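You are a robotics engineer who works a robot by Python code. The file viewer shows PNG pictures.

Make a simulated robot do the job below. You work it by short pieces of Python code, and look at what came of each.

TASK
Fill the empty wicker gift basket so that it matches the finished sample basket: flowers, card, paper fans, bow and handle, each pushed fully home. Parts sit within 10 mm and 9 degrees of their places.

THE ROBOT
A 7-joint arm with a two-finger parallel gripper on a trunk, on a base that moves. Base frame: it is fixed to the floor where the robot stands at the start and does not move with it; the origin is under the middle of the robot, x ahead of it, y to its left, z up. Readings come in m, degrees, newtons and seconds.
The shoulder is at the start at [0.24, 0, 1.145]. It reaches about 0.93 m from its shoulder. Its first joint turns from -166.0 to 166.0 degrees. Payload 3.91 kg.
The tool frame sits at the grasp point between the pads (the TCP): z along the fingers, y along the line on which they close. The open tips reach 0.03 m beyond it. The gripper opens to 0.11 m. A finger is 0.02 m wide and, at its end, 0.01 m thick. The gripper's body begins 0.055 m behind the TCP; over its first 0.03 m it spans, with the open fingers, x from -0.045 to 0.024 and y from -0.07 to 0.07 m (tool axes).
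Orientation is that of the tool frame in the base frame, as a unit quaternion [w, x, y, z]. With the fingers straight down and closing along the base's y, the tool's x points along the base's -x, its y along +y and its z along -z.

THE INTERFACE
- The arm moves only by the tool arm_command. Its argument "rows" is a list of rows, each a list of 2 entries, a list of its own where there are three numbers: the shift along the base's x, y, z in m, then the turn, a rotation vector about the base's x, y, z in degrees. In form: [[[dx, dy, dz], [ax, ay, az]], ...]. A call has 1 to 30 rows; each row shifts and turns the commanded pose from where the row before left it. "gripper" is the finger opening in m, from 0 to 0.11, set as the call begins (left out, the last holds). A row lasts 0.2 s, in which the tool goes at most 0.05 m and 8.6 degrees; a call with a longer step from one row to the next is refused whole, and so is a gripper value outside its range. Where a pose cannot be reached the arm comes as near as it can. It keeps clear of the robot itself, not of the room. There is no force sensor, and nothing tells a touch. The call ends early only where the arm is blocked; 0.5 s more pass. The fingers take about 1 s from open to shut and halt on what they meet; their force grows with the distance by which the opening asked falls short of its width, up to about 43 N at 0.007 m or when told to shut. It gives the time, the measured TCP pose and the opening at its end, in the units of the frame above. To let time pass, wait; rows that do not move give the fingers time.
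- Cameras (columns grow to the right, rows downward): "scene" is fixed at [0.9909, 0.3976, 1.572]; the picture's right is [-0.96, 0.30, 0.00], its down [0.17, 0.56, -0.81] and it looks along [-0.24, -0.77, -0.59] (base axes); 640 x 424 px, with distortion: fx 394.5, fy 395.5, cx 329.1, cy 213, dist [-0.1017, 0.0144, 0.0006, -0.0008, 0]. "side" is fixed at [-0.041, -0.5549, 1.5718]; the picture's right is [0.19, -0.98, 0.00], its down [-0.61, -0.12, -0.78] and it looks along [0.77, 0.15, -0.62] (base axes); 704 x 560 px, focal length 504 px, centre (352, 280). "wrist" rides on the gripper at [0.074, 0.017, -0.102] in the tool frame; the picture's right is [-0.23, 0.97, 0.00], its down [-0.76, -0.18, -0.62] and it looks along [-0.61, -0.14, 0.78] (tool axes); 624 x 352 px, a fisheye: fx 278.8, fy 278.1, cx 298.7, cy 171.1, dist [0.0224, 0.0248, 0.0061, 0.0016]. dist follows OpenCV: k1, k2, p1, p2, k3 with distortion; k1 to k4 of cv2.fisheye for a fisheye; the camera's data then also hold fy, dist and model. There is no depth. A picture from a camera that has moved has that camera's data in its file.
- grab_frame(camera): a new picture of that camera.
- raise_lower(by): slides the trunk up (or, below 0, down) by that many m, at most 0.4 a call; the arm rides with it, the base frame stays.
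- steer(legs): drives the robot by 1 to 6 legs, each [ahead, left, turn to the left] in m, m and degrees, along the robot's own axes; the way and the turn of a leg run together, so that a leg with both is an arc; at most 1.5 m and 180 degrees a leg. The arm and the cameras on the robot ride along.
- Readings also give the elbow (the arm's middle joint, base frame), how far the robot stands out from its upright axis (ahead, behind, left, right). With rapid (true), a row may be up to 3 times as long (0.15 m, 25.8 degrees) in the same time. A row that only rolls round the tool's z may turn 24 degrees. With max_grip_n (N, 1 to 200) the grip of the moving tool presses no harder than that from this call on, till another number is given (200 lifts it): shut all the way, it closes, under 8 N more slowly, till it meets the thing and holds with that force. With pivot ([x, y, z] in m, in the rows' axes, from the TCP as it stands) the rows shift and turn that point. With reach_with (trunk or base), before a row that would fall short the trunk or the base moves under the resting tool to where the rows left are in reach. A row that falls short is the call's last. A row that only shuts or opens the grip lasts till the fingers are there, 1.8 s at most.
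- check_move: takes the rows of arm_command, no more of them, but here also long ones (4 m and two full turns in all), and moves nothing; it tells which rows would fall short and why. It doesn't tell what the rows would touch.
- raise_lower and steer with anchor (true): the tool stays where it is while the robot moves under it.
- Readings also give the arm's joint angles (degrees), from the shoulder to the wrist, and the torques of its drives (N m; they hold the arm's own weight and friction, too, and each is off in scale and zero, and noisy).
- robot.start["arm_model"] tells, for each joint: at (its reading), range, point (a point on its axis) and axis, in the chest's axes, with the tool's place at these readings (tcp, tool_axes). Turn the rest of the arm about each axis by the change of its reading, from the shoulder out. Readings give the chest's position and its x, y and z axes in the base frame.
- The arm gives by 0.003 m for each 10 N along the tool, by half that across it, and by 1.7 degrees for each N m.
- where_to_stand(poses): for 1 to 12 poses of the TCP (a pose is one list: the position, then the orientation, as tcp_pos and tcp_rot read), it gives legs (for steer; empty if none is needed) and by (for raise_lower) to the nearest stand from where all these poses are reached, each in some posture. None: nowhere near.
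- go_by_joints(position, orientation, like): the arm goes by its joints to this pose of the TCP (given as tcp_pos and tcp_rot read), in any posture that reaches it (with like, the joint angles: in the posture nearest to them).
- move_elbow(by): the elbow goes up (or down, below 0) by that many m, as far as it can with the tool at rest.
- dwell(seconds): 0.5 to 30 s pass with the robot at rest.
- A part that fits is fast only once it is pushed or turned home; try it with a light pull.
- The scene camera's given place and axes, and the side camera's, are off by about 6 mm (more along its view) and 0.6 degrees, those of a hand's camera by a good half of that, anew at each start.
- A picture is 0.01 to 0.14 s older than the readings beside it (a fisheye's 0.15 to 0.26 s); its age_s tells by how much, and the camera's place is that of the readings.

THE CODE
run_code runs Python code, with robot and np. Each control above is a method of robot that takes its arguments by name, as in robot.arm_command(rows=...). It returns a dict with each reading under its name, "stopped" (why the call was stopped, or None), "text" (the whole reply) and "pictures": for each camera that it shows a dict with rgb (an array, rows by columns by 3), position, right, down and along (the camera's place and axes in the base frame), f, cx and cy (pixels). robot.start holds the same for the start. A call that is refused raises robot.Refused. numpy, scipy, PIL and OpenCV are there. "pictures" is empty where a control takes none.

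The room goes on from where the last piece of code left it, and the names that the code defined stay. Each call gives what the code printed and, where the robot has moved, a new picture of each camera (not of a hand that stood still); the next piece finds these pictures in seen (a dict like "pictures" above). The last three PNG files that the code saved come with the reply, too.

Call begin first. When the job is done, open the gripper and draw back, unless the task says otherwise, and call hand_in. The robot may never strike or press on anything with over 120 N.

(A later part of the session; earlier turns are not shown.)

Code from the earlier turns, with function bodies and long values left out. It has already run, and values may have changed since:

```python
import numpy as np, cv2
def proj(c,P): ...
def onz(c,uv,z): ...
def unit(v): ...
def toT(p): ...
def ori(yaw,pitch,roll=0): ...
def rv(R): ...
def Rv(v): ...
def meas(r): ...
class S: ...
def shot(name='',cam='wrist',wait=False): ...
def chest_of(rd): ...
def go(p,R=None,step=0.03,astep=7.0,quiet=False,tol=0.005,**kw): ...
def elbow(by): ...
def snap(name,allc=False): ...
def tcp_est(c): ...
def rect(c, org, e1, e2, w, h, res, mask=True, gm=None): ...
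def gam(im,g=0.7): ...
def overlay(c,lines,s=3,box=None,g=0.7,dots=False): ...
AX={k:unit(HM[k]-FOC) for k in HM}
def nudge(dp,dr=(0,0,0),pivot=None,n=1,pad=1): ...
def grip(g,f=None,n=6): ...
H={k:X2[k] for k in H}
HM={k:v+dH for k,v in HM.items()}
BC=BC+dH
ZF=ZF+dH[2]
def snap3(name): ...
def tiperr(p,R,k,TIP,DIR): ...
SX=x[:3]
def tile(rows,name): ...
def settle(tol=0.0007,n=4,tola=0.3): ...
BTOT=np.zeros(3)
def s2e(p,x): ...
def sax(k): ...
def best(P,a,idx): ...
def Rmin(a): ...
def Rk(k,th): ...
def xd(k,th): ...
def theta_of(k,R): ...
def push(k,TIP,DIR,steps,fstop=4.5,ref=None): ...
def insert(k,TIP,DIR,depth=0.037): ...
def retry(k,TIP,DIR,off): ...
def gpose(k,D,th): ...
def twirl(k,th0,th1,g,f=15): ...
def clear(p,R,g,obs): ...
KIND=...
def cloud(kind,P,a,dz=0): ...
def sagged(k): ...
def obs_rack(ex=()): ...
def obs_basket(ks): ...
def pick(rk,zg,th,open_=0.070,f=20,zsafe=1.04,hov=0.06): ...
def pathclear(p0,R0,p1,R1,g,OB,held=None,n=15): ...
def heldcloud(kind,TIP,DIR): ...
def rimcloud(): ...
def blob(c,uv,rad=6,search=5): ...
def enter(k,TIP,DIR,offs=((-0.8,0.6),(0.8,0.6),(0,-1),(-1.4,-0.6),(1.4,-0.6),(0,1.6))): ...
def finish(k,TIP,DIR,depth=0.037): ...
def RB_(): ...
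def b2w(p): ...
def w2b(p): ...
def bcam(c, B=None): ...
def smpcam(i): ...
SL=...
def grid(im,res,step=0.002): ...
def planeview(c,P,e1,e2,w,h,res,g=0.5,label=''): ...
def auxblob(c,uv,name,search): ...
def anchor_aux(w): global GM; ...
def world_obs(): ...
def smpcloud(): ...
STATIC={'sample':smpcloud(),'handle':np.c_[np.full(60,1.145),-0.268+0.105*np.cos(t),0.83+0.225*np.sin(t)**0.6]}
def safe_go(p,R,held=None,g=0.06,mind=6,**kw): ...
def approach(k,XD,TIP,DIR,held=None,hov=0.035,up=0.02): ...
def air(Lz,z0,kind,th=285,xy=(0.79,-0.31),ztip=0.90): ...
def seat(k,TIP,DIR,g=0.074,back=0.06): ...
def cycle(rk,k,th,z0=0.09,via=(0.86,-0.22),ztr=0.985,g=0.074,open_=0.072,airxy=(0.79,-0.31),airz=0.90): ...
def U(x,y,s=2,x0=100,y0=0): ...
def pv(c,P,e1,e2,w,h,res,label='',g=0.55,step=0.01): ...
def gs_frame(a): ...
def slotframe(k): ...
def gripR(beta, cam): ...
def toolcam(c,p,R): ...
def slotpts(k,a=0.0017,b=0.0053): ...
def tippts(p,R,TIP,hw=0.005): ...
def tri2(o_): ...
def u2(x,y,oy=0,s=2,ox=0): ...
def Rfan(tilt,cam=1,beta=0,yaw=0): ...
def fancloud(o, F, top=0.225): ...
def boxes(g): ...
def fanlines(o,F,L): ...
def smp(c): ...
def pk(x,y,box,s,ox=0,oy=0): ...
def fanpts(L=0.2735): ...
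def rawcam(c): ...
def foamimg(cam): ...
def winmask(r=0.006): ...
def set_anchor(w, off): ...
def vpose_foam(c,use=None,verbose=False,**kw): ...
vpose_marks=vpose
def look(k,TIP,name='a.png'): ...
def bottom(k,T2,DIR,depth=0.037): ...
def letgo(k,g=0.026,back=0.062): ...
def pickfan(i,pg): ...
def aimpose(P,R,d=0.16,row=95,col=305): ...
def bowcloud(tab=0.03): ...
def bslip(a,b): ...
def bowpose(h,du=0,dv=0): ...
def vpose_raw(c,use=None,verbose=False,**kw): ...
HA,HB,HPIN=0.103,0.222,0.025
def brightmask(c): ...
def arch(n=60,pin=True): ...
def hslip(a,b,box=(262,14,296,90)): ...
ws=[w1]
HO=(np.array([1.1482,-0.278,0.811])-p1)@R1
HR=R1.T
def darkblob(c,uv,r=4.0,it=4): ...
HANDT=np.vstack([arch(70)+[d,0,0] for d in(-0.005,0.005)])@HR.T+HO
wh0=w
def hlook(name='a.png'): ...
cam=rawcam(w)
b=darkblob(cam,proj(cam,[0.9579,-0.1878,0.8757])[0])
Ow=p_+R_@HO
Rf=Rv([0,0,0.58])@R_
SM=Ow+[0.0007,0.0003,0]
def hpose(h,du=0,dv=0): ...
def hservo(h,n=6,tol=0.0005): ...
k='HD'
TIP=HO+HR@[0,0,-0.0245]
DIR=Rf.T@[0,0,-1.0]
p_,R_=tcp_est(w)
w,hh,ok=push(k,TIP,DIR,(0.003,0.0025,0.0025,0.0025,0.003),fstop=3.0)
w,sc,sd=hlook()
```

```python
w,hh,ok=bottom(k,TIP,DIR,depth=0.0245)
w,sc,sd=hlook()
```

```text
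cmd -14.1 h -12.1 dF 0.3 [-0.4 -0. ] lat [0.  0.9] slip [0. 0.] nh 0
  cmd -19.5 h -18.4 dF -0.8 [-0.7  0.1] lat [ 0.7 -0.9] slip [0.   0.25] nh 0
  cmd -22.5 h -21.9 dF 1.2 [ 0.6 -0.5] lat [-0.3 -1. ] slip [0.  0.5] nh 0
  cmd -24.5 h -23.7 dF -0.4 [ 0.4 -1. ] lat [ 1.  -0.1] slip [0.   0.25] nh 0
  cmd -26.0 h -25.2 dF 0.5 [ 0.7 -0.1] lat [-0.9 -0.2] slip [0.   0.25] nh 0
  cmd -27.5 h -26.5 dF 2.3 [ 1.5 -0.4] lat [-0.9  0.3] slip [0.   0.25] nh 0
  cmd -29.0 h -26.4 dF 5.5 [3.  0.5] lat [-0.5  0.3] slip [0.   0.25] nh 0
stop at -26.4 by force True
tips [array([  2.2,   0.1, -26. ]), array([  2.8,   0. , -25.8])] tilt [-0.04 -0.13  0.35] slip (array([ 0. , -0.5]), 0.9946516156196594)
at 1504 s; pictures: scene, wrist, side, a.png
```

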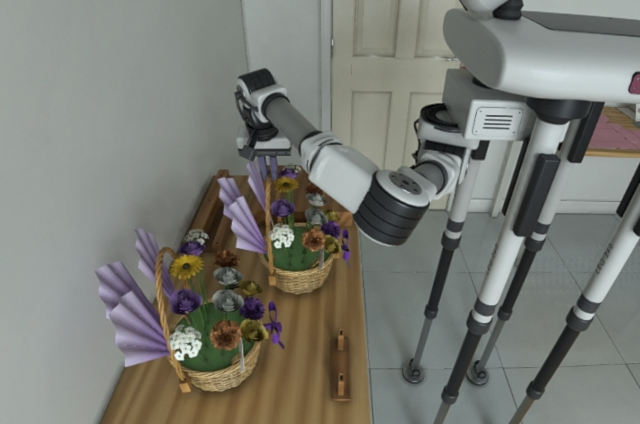

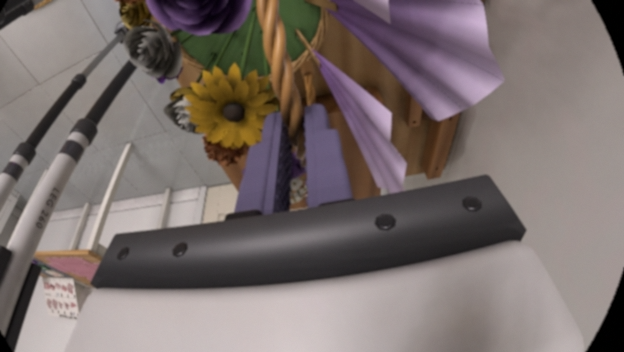

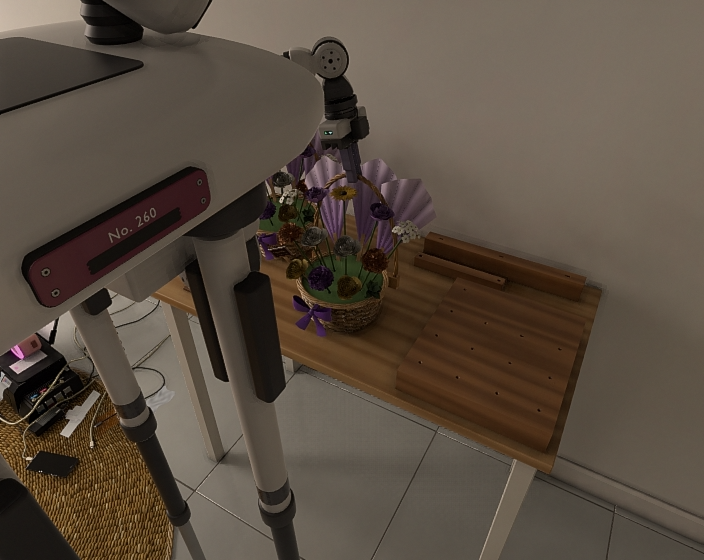

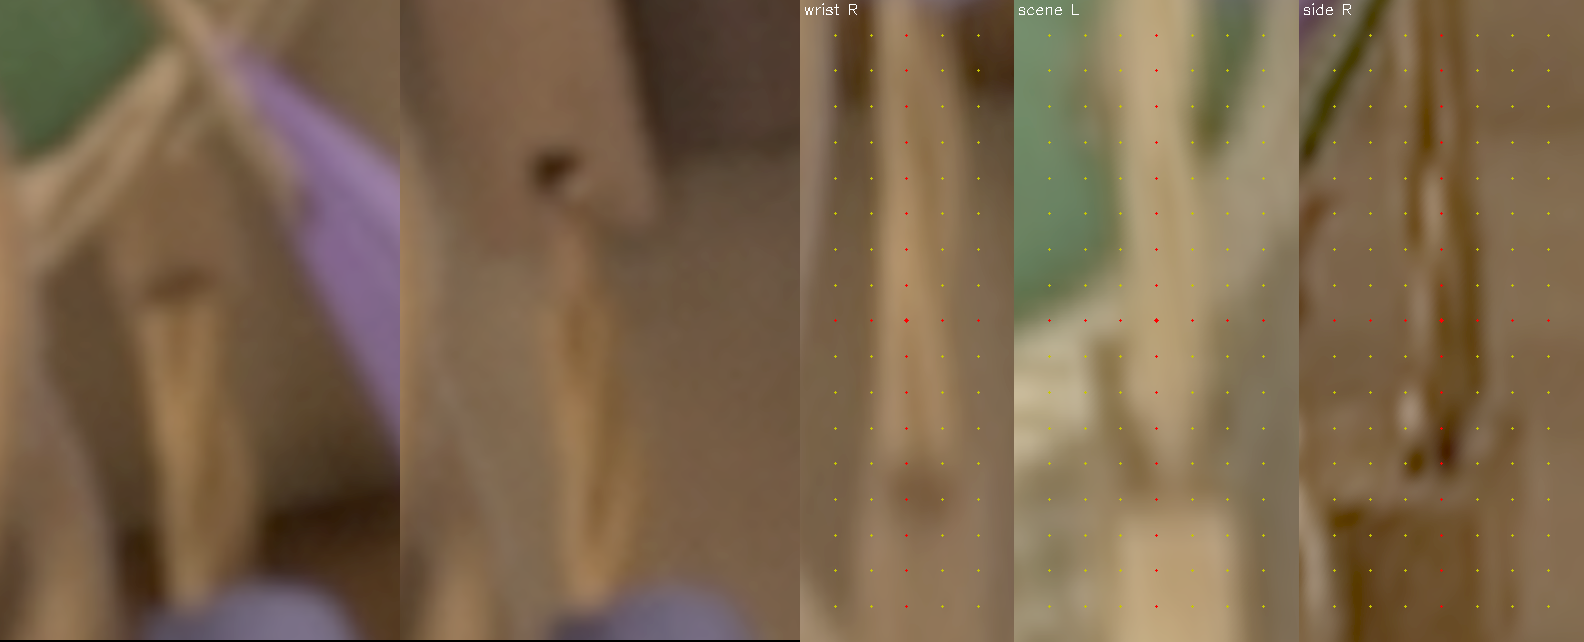

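```python
ref=[q for q in S.shots if q.get('cam')=='wrist' and q.get('name')=='feed'] or None
wfree=[q for q in S.shots[-14:] if q.get('cam')=='wrist'][-6]; print(wfree['i'],tiperr(*tcp_est(wfree),k,TIP,DIR)[0])
w,hh,ok=push(k,TIP,DIR,(0.002,),fstop=30,ref=wfree)
w,hh,ok=push(k,TIP,DIR,(-0.004,-0.002,-0.002),fstop=30,ref=wfree)
w,hh,ok=push(k,TIP,DIR,(0.003,0.0015,0.0015,0.0012),fstop=4.5,ref=wfree)
w,sc,sd=hlook()
```

```text
845 -0.021878633889945154
  cmd -31.0 h -25.8 dF 10.3 [4.8 0.6] lat [-1.5  0.1] slip [0.   0.25] nh 0
  cmd -27.0 h -25.8 dF 4.7 [ 2.3 -0.2] lat [-1.2  0. ] slip [0.   0.25] nh 0
  cmd -25.0 h -25.2 dF 0.1 [ 1.1 -0. ] lat [-1.4 -1. ] slip [0.   0.25] nh 0
  cmd -23.0 h -23.4 dF -0.1 [0.6 0.4] lat [ 0.6 -0. ] slip [0.   0.25] nh 0
  cmd -26.0 h -25.4 dF 2.5 [0.8 0.7] lat [ 0.6 -0. ] slip [0.   0.25] nh 0
  cmd -27.5 h -25.6 dF 3.3 [ 2.  -0.1] lat [0.6 0.7] slip [0. 0.] nh 0
  cmd -29.0 h -25.7 dF 5.7 [ 2.1 -0.3] lat [-0.2  1.3] slip [0. 0.] nh 0
tips [array([  3.1,   0.6, -26. ]), array([  3.5,   0.5, -25.5])] tilt [-0.14 -0.22  0.31] slip (array([ 0., -1.]), 0.9922304749488831)
at 1511 s; pictures: scene, wrist, side, a.png
```

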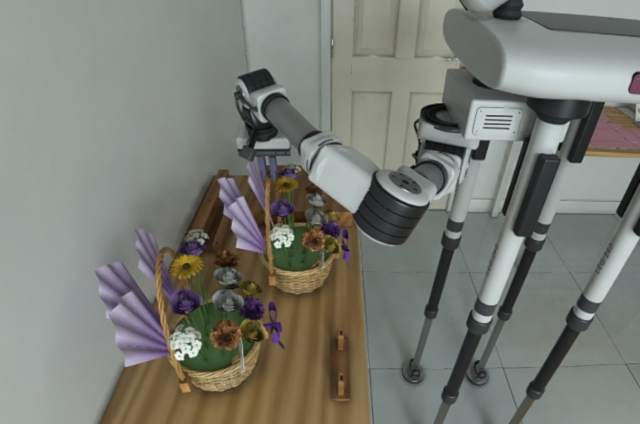

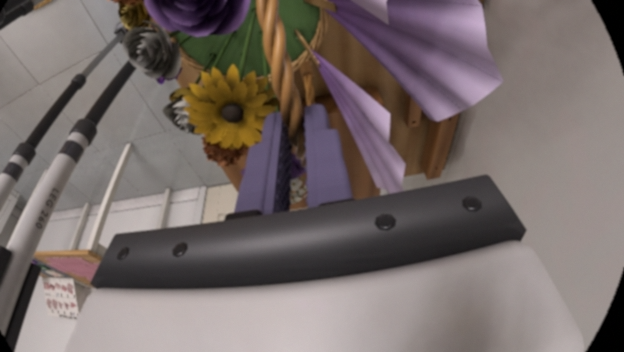

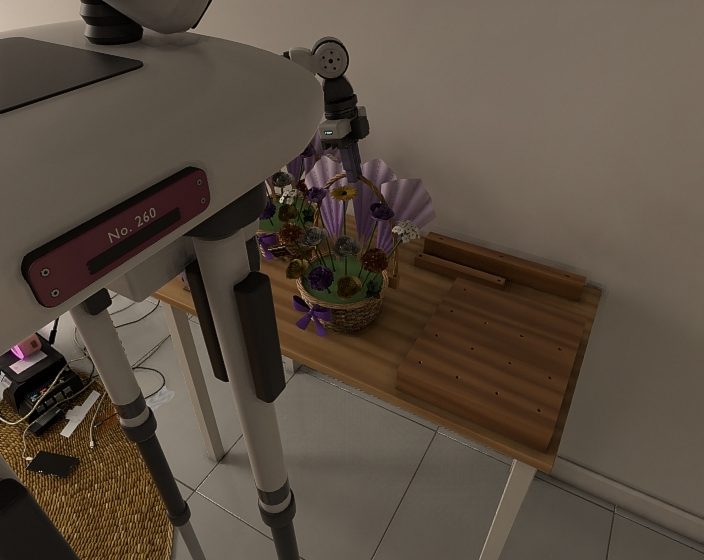

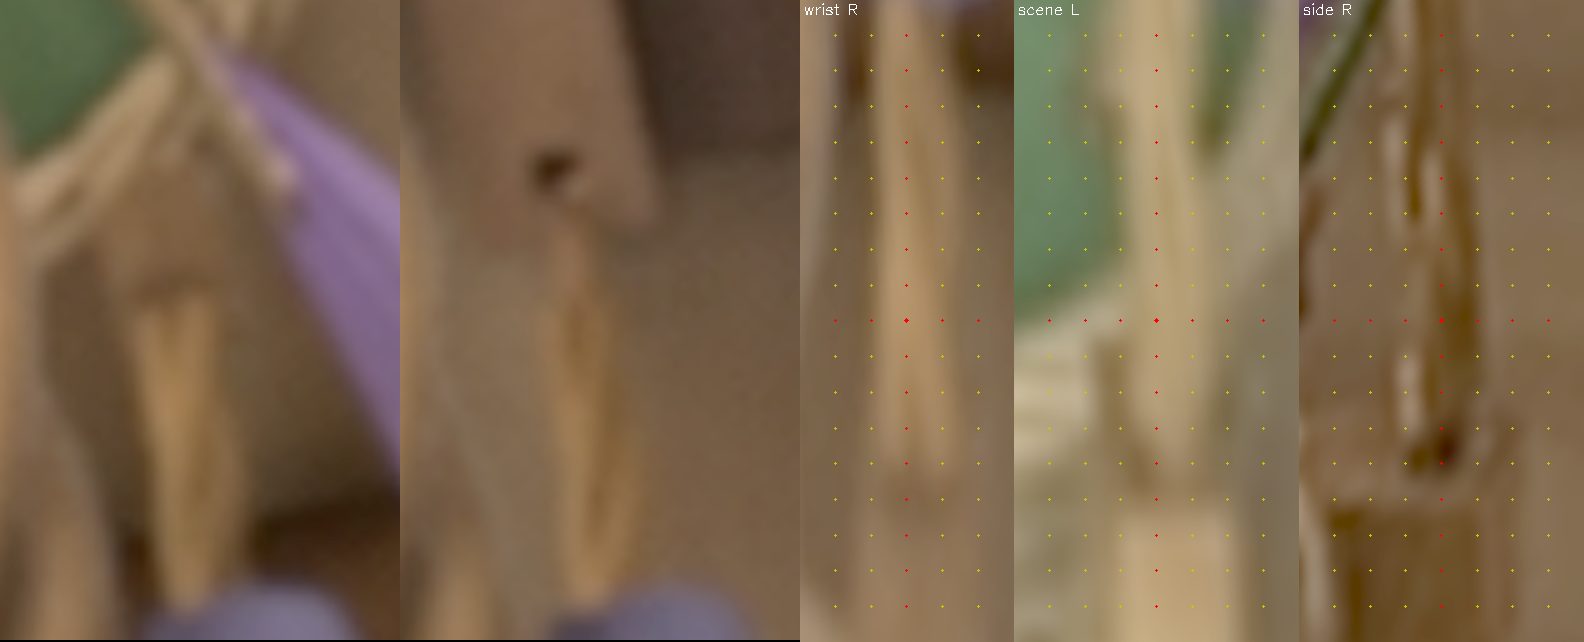

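```python
nudge([0.0006,0,0.0022]); grip(0.0,3,n=3); grip(0.014,n=5); wr0=snap('rel'); grip(0.026,n=5); wr=snap('rel'); S.p,S.R=tcp_est(wr)
go(S.p+[0,0,0.03],step=0.008,quiet=True); wa=snap('after')
go(S.p+[0,0,0.05],step=0.015,quiet=True); elbow(0.1); robot.dwell(seconds=1.5)
w,sc,sd=snap3('after')
HC=(b2w(SL['SL'])+b2w(SL['SR']))/2+[0.0015,0.0004,0]; HC[2]=0.8745
L_=[arch(40,False)@RB_().T+HC]; STATIC['handle']=np.vstack([arch(70)+[d,0,0] for d in(-0.012,0,0.012)])@RB_().T+HC
tile([[overlay(rawcam(q),L_,s=3,box=(200,0,380,220)) for q in (wr0,wr,wa)],[overlay(sc,L_,s=5,box=(200,140,360,310)),overlay(sd,L_,s=5,box=(280,150,440,340))]],'a.png')
```

```text
gap 0.0107 tcp [0.6 0.8 0.1]
gap 0.0129 tcp [ 1.4  3.2 -0.2]
gap 0.0256 tcp [ 1.4  3.2 -0.2]
elbow [0.6908 0.2052 1.3329] [-71.5, 118.6, 69.0, 110.4, 47.0, 87.5, -138.5] [ 0.4 -0.8  0.2]
at 1523 s; pictures: scene, wrist, side, a.png
```

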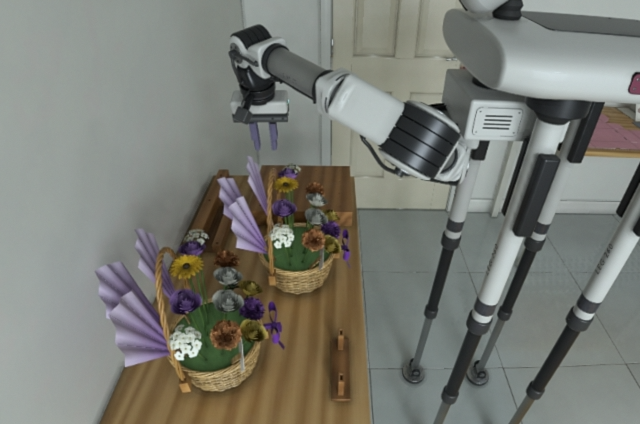

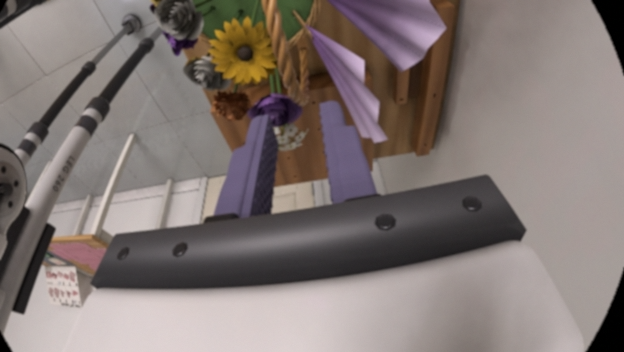

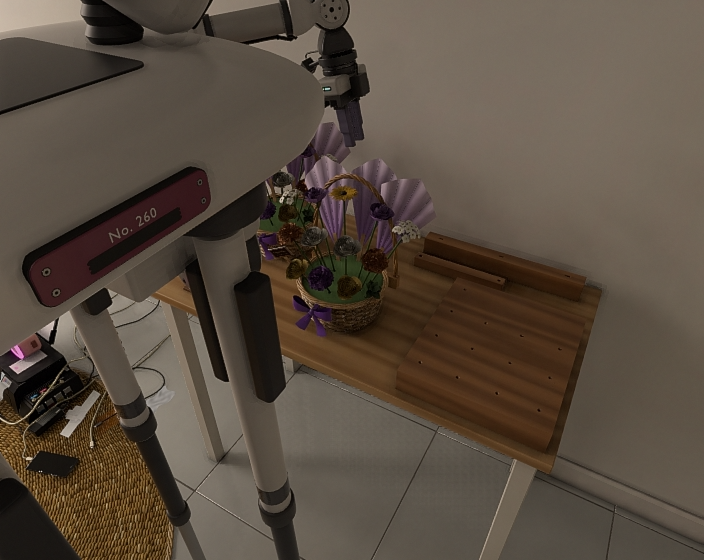

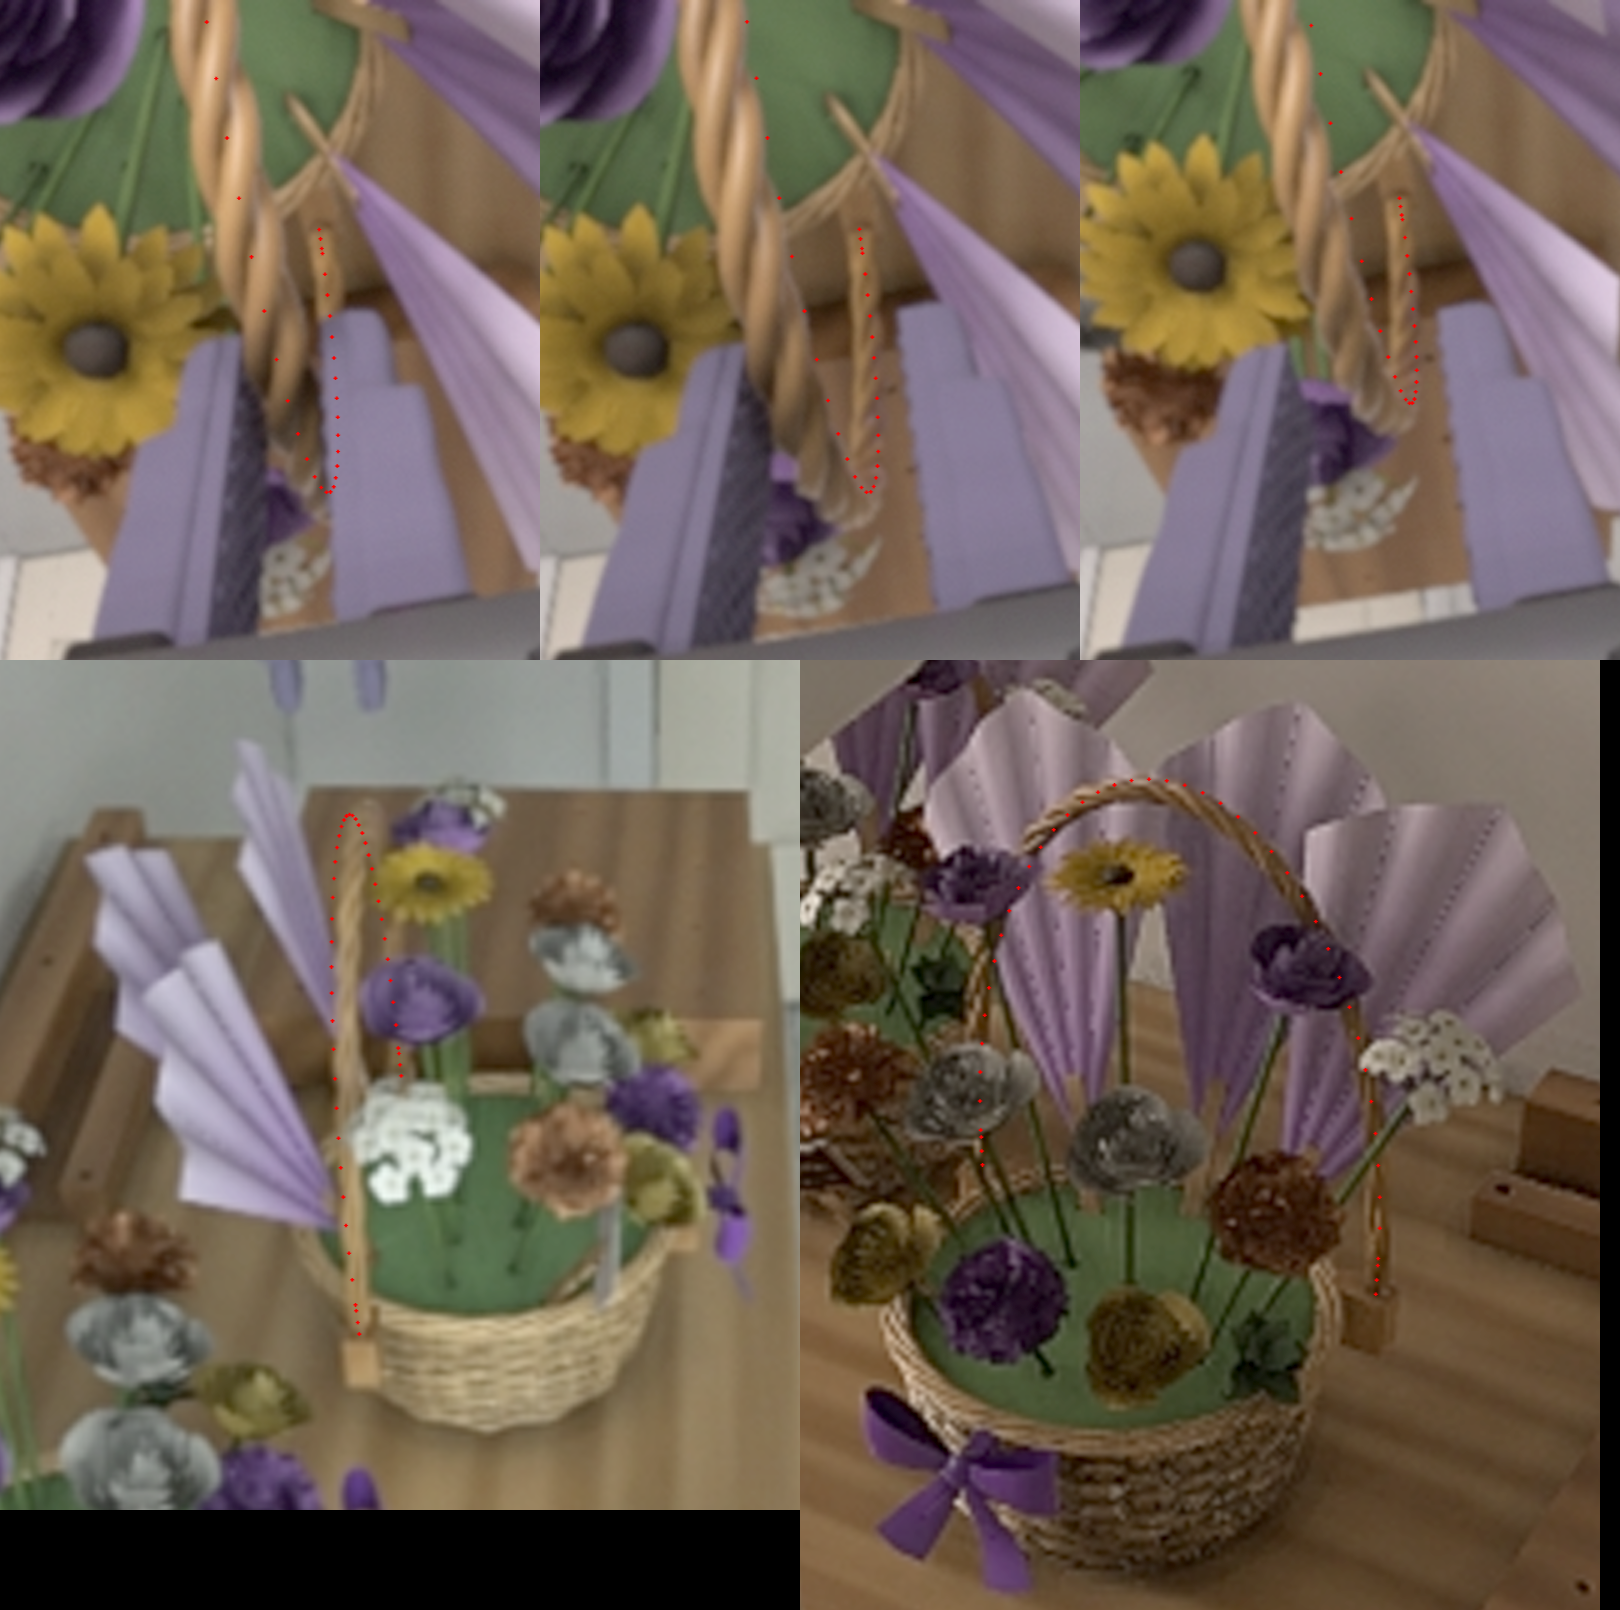

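```python
vpose=vpose_marks
def inframe(pb,Rb_,smp_):
    Rz=Rv([0,0,SX[2]]) if smp_ else RB_(); o=np.array([SX[0],SX[1],ZF]) if smp_ else BC+[0.0012,0.0004,0]
    return o+Rz@np.array(pb),Rz@Rb_
VW=[([-0.03,-0.075,0.30],Rfan(8,1,-8)),([-0.03,0.05,0.30],Rfan(8,1,0)),([-0.10,0.0,0.26],ori(0,50,0))]
grip(0.11,n=5); cmpw=[]; cmps=[]
for smp_,lst in ((False,cmpw),(True,cmps)):
    for pb_,Rb_ in (VW if not smp_ else VW[::-1]):
        p,R=inframe(pb_,Rb_,smp_)
        try:
            print(np.round(p,3),clear(p,R,0.11,world_obs()))
            if smp_ and not lst: safe_go([0.88,0.05,1.2],R,None,0.11,mind=20)
            o_=safe_go(p,R,None,0.11,mind=20); lst.append(snap('cmp')); print(o_['joint angles'],np.round(toT(o_['elbow']),2))
        except RuntimeError as e: print(e); lst.append(None)
cmps=cmps[::-1]
rows=[[overlay(rawcam(q),[],s=2.2,box=(100,0,520,230),g=0.65) for q in pr if q is not None] for pr in zip(cmpw,cmps)]
tile([r for r in rows if r],'a.png')
```

```text
gap 0.1097 tcp [ 0.1 -0.5  0.4]
[ 0.872 -0.163  1.171] (np.float64(69.6), 'handle', 7)
[-56.1, 119.9, 61.2, 127.8, 58.8, 98.3, -170.6] [0.76 0.16 1.34]
[ 0.871 -0.038  1.171] (np.float64(58.7), 'handle', 7)
[-80.5, 107.4, 54.3, 130.9, 60.1, 99.0, -149.9] [0.65 0.25 1.28]
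[ 0.801 -0.089  1.131] (np.float64(82.1), 'T3', 4)
CHECK: would fall short: row 8, 9, 10, 11, 12, 13, 14 (row 8: joint 4 at its end (1 is at the shoulder); short by 0.005 m and 5.0 degrees; the last pose is in reach with the trunk moved by -0.15 m; with reach_with the robot looks for a place from which the rows are in reach)
not reachable
[0.959 0.171 1.131] (np.float64(78.7), 'AL', 7)
[-97.9, 82.3, 60.8, 128.3, 103.6, 86.4, -37.5] [0.54 0.28 1.11]
[1.017 0.234 1.171] (np.float64(74.4), 'sample', 7)
[-80.1, 104.3, 70.7, 86.2, 79.6, 102.3, -111.8] [0.66 0.26 1.25]
[1.043 0.112 1.171] (np.float64(78.9), 'sample', 7)
[-70.6, 110.1, 73.8, 95.7, 79.7, 102.2, -130.4] [0.7  0.23 1.28]
at 1542 s; pictures: scene, wrist, side, a.png
```

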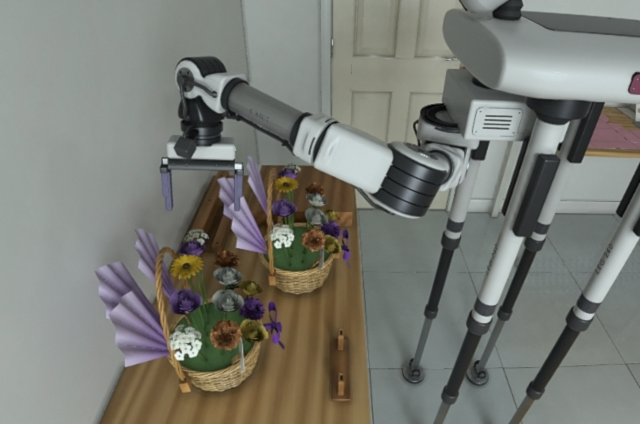

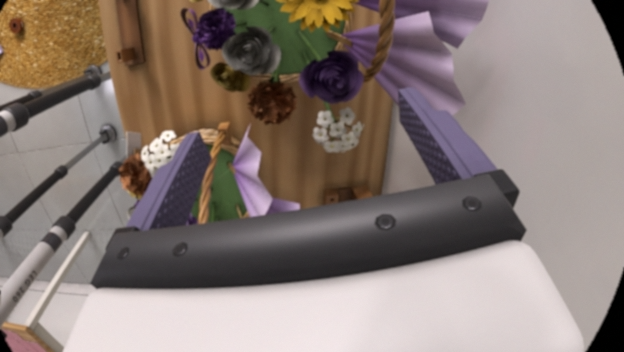

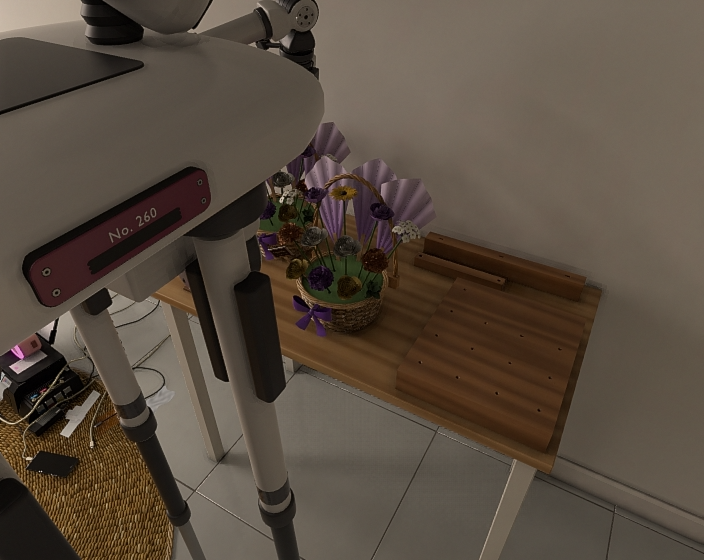

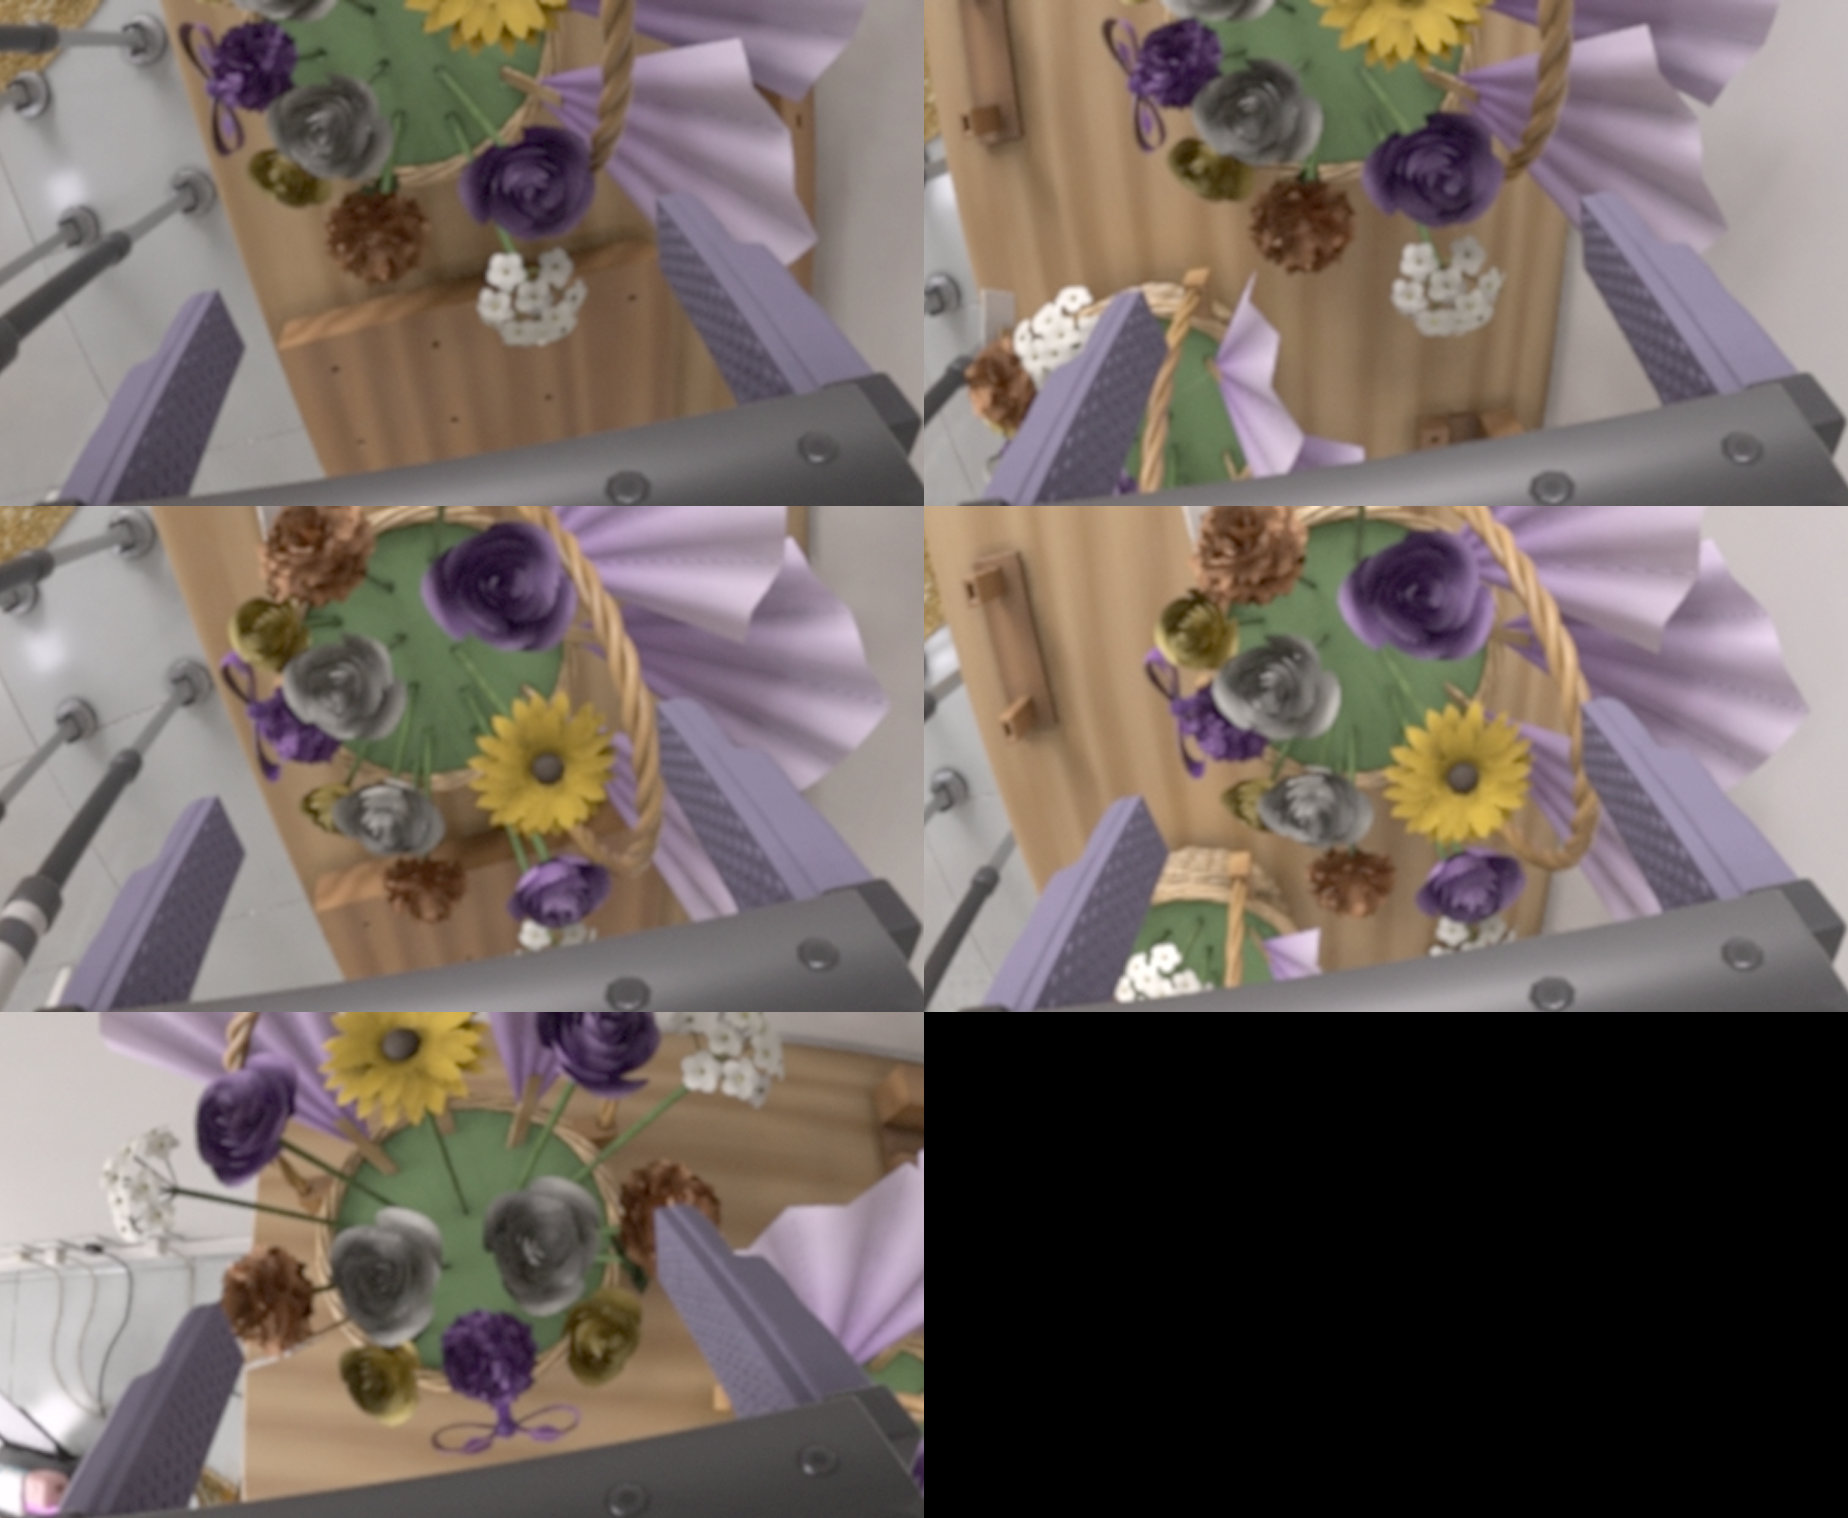

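```python
extra=([-0.03,0.14,0.27],Rfan(8,1,10))
p,R=inframe(*extra,True); safe_go(p,R,None,0.11,mind=20); cmps.append(snap('cmp')); elbow(0.1)
p,R=inframe(*extra,False); safe_go([0.92,0.15,1.2],R,None,0.11,mind=20); safe_go(p,R,None,0.11,mind=20); wl=snap('cmp')
safe_go([0.84,0.0,1.19],Rfan(20,1,0),None,0.11,mind=20)
S.last=robot.steer(legs=[[-0.27,0,0]],anchor=True); S.p,S.R=meas(S.last); print(S.last['stopped'],S.p,chest_of(S.last)[0])
p,R=inframe(*VW[2],False); safe_go(p,R,None,0.11,mind=20); cmpw[2]=snap('cmp'); cmpw.append(wl)
rows=[[overlay(rawcam(q),[],s=2.2,box=(100,0,520,230),g=0.65) for q in pr if q is not None] for pr in list(zip(cmpw,cmps))[2:]]
tile(rows,'a.png')
```

```text
elbow [0.6238 0.2497 1.2789] [-85.8, 111.4, 87.6, 73.1, 60.4, 90.1, -91.2] [-1.8 -1.2  3. ]
None [ 0.8382 -0.0009  1.1925] [ 0.4535 -0.0785  1.1455]
CHECK: would fall short: row 6, 7, 8, 9, 10, 11, 12, 13, 14 (row 6: joint 4 at its end (1 is at the shoulder); short by 0.003 m and 2.0 degrees; the last pose is in reach with the trunk moved by -0.15 m; with reach_with the robot looks for a place from which the rows are in reach)
Traceback (most recent call last):
  File "code157", line 7, in <module>
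    p,R=inframe(*VW[2],False); safe_go(p,R,None,0.11,mind=20); cmpw[2]=snap('cmp'); cmpw.append(wl)
                               ~~~~~~~^^^^^^^^^^^^^^^^^^^^^^^
  File "code68", line 60, in safe_go
    return go(p,R,quiet=True,tol=0.007,**kw)
  File "code10", line 7, in go
    print('CHECK:',ck['text']); raise RuntimeError('not reachable')
                                ^^^^^^^^^^^^^^^^^^^^^^^^^^^^^^^^^^^
RuntimeError: not reachable
at 1553 s; pictures: scene, wrist, side
```

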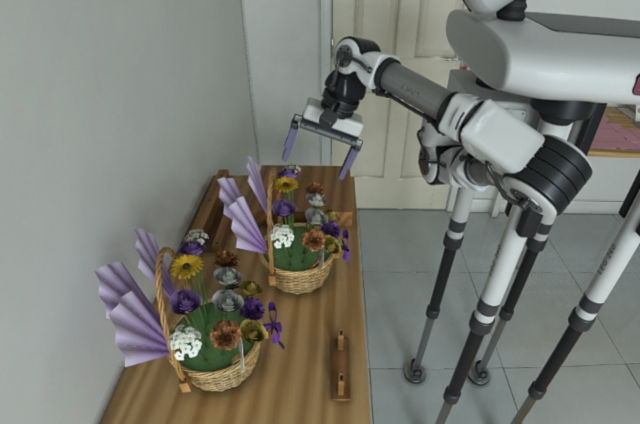

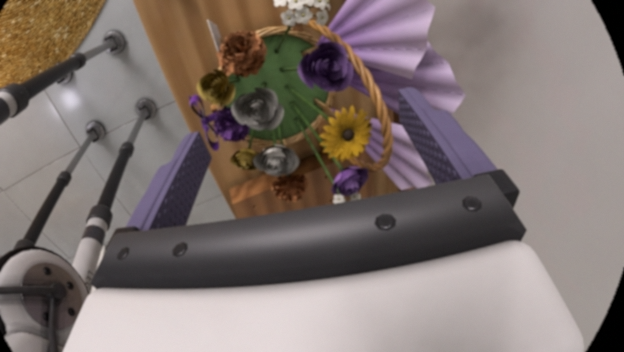

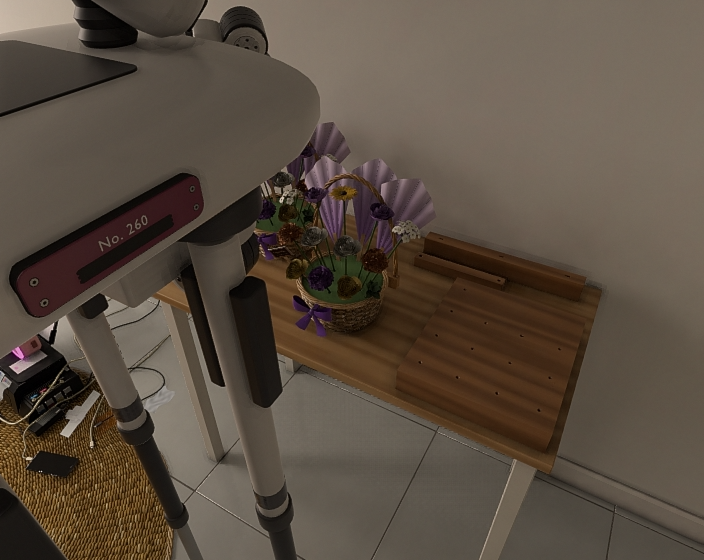

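```python
print(S.last['text']); print(toT(S.last['elbow']))
```

```text
time_s: 1552.6
tcp_pos: [0.7941, -0.2682, 1.1925]
tcp_rot: [0.142, 0.798, 0.576, 0.103]
finger_gap: 0.1097
joint angles: [-101.1, 111.8, 47.2, 136.8, 58.6, 85.7, -138.0]
joint torques: [-0.1, 11.12, -4.08, -6.14, 0.35, -0.31, 0.03]
elbow: [0.5709, 0.0679, 1.3023]
trunk travel left (down, up): [-0.661, 0.022]
robot x, y, heading: [0.2796, -0.1717, -18.8]
stands out: [0.596, 0.34, 0.402, 0.34]
chest position: [0.4048, -0.2191, 1.1455]
chest axes: [[0.9471, -0.3209, 0.0011], [0.3209, 0.9471, 0.0], [-0.001, 0.0003, 1.0]]
cut short: leg 1
[0.5194 0.2464 1.3023]
at 1553 s; pictures: none, as the robot has not moved
```

```python
safe_go([0.92,-0.06,1.21],Rfan(20,1,0),None,0.11,mind=20); print(S.last['joint angles'],toT(S.last['elbow']))
S.last=robot.steer(legs=[[-0.27,0,0]]); S.p,S.R=meas(S.last); print(S.last['text'][-200:],S.p,chest_of(S.last)[0])
p,R=inframe(*VW[2],False); safe_go(p,R,None,0.11,mind=20); cmpw[2]=snap('cmp'); cmpw.append(wl)
rows=[[overlay(rawcam(q),[],s=2.2,box=(100,0,520,230),g=0.65) for q in pr if q is not None] for pr in list(zip(cmpw,cmps))[2:]]
tile(rows,'a.png')
```

```text
[-77.5, 114.5, 55.0, 125.3, 66.6, 90.4, -148.3] [0.6543 0.2272 1.3148]
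eading: [0.0199, -0.0893, -19.1]
stands out: [0.679, 0.34, 0.378, 0.34]
chest position: [0.1532, -0.1344, 1.1447]
chest axes: [[0.9452, -0.3266, 0.0003], [0.3266, 0.9452, 0.0], [-0.0003, 0.0001, 1.0]] [ 0.6533 -0.0646  1.2106] [ 0.1881 -0.0785  1.1447]
at 1561 s; pictures: scene, wrist, side, a.png
```

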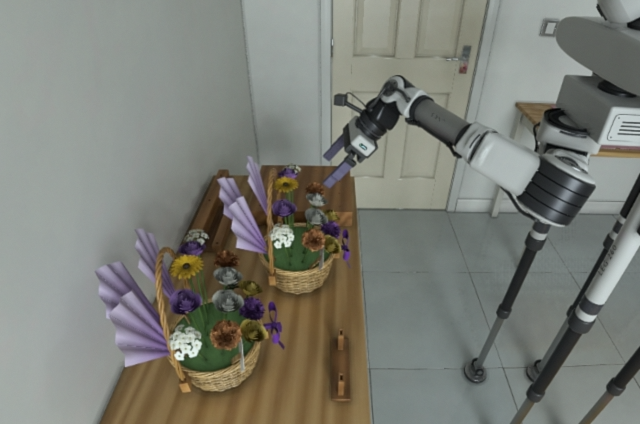

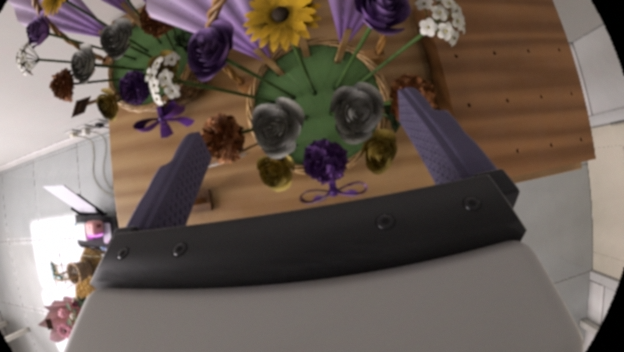

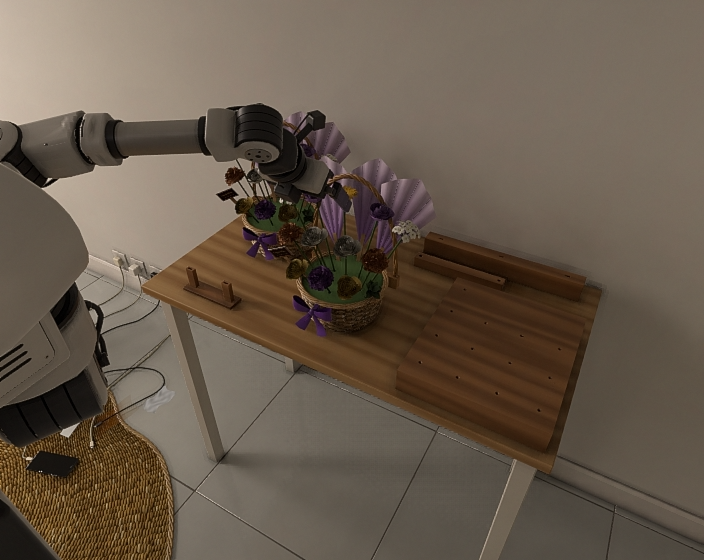

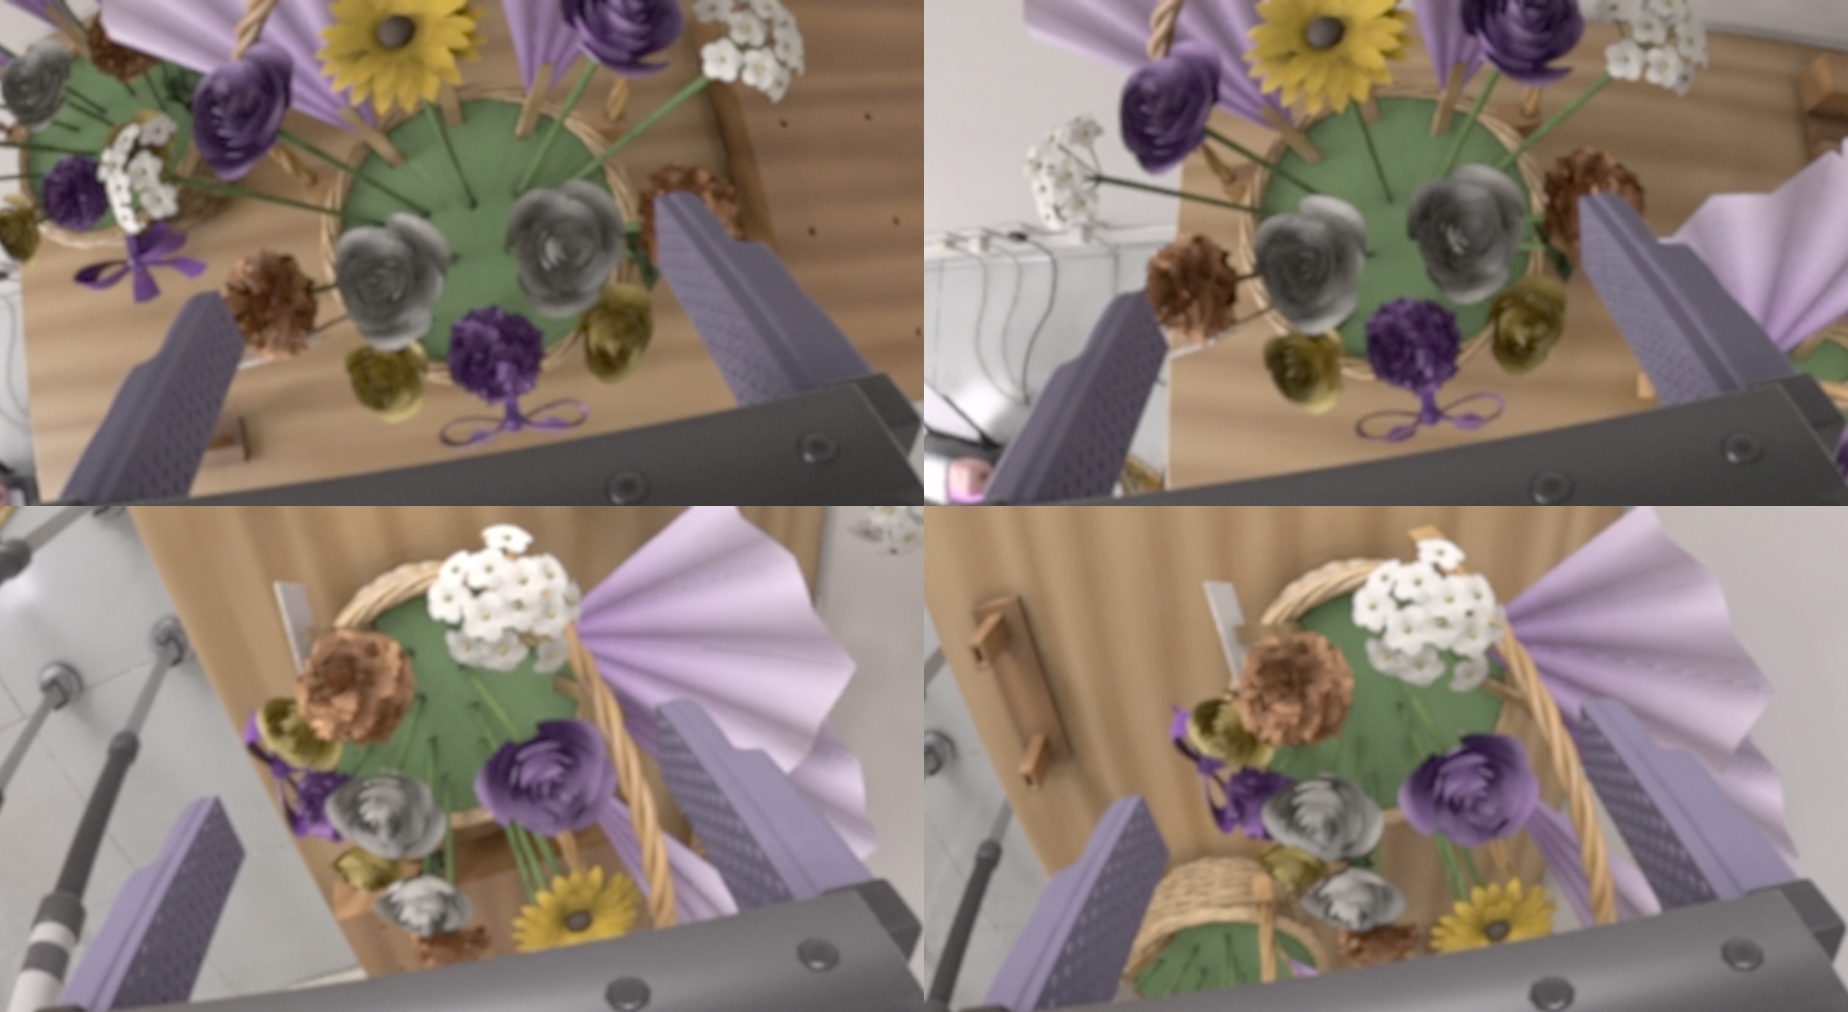

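```python
wc=[bcam(rawcam(q),(BC+[0.0012,0.0004,0],BTOT[2] if False else np.degrees(np.arctan2(RB_()[1,0],RB_()[0,0])))) for q in cmpw]
scm=[bcam(rawcam(q),(np.array([SX[0],SX[1],ZF]),SX[2])) for q in cmps]
rows=[];cur=[]
for k_ in H:
    o=w2b(HM[k_]); a=RB_().T@AX[k_]; cl=w2b(cloud(KIND[k_],HM[k_],AX[k_],13.3)); top=((cl-o)@a).max(); P=o+a*(top-0.008)
    best=[]
    for j,c in enumerate(wc):
        uv=proj(c,P)[0]; d=unit(c['position']-P)
        if 22<uv[1]<175 and 215<uv[0]<395 or (22<uv[1]<100 and 150<uv[0]<470): best.append((d@a,j))
    if not best: print(k_,'no view'); continue
    j=max(best)[1]; e1=unit(np.cross([1,0,0],a)); e2=np.cross(a,e1)*-1
    res=0.0004; A_=rect(wc[j],P,e1,e2,0.08,0.08,res)[0]; B_=rect(scm[j],P,e1,e2,0.08,0.08,res)[0]
    f=lambda im:(lambda L:cv2.GaussianBlur(L,(0,0),1.5)-cv2.GaussianBlur(L,(0,0),12))(np.log(im.astype(np.float32).mean(2)+8))
    fa,fb=f(A_),f(B_); n=fa.shape[0]; r=int((0.018 if KIND[k_] in('succ','S') else 0.024)/res); yy,xx=np.mgrid[-r:r+1,-r:r+1]; m=(np.hypot(xx,yy)<r).astype(np.float32); out=[]
    for ang in np.arange(-180,180,2.0):
        Tm=cv2.warpAffine(fb,cv2.getRotationMatrix2D((n/2,n/2),ang,1),(n,n))[n//2-r:n//2+r+1,n//2-r:n//2+r+1]
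        M=np.nan_to_num(cv2.matchTemplate(fa,Tm,cv2.TM_CCOEFF_NORMED,mask=m)); y_,x_=np.unravel_index(M.argmax(),M.shape); out.append((M.max(),ang,(x_+r-n//2)*res*1e3,(y_+r-n//2)*res*1e3))
    b=max(out); print(k_,KIND[k_],'view',j,'el %.0f'%np.degrees(np.arcsin(max(best)[0])),'ncc %.2f spin %.0f offset %.1f %.1f mm'%b)
    im=np.vstack([gam(A_,0.55),gam(B_,0.55)]).copy(); cv2.putText(im,k_,(3,15),0,0.6,(255,255,0),2); cur.append(im)
tile([cur[:7],cur[7:]],'a.png')
```

```text
T1 white view 3 el 80 ncc 0.93 spin 6 offset -4.4 -2.8 mm
T2 purple view 1 el 79 ncc 0.89 spin 2 offset -4.4 -2.4 mm
T3 yellow view 1 el 59 ncc 0.96 spin 0 offset -4.4 -4.0 mm
T4 purple view 0 el 63 ncc 0.83 spin 2 offset 5.2 -5.2 mm
T5 white view 0 el 41 ncc 0.96 spin -2 offset 5.6 -2.0 mm
M1 brown view 3 el 72 ncc 0.79 spin -14 offset -3.6 5.2 mm
M2 grey view 2 el 72 ncc 0.80 spin -4 offset -2.4 4.8 mm
M3 grey view 2 el 79 ncc 0.77 spin -6 offset 5.6 4.0 mm
M4 brown view 2 el 52 ncc 0.47 spin -4 offset -3.2 -2.4 mm
F1 gold view 2 el 55 ncc 0.74 spin -6 offset -0.8 3.6 mm
F2 pom view 2 el 67 ncc 0.83 spin -8 offset -0.4 2.0 mm
F3 gold view 2 el 59 ncc 0.82 spin 8 offset 4.4 2.0 mm
F4 green view 0 el 47 ncc 0.76 spin 4 offset 7.6 8.0 mm
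at 1561 s; pictures: a.png
```

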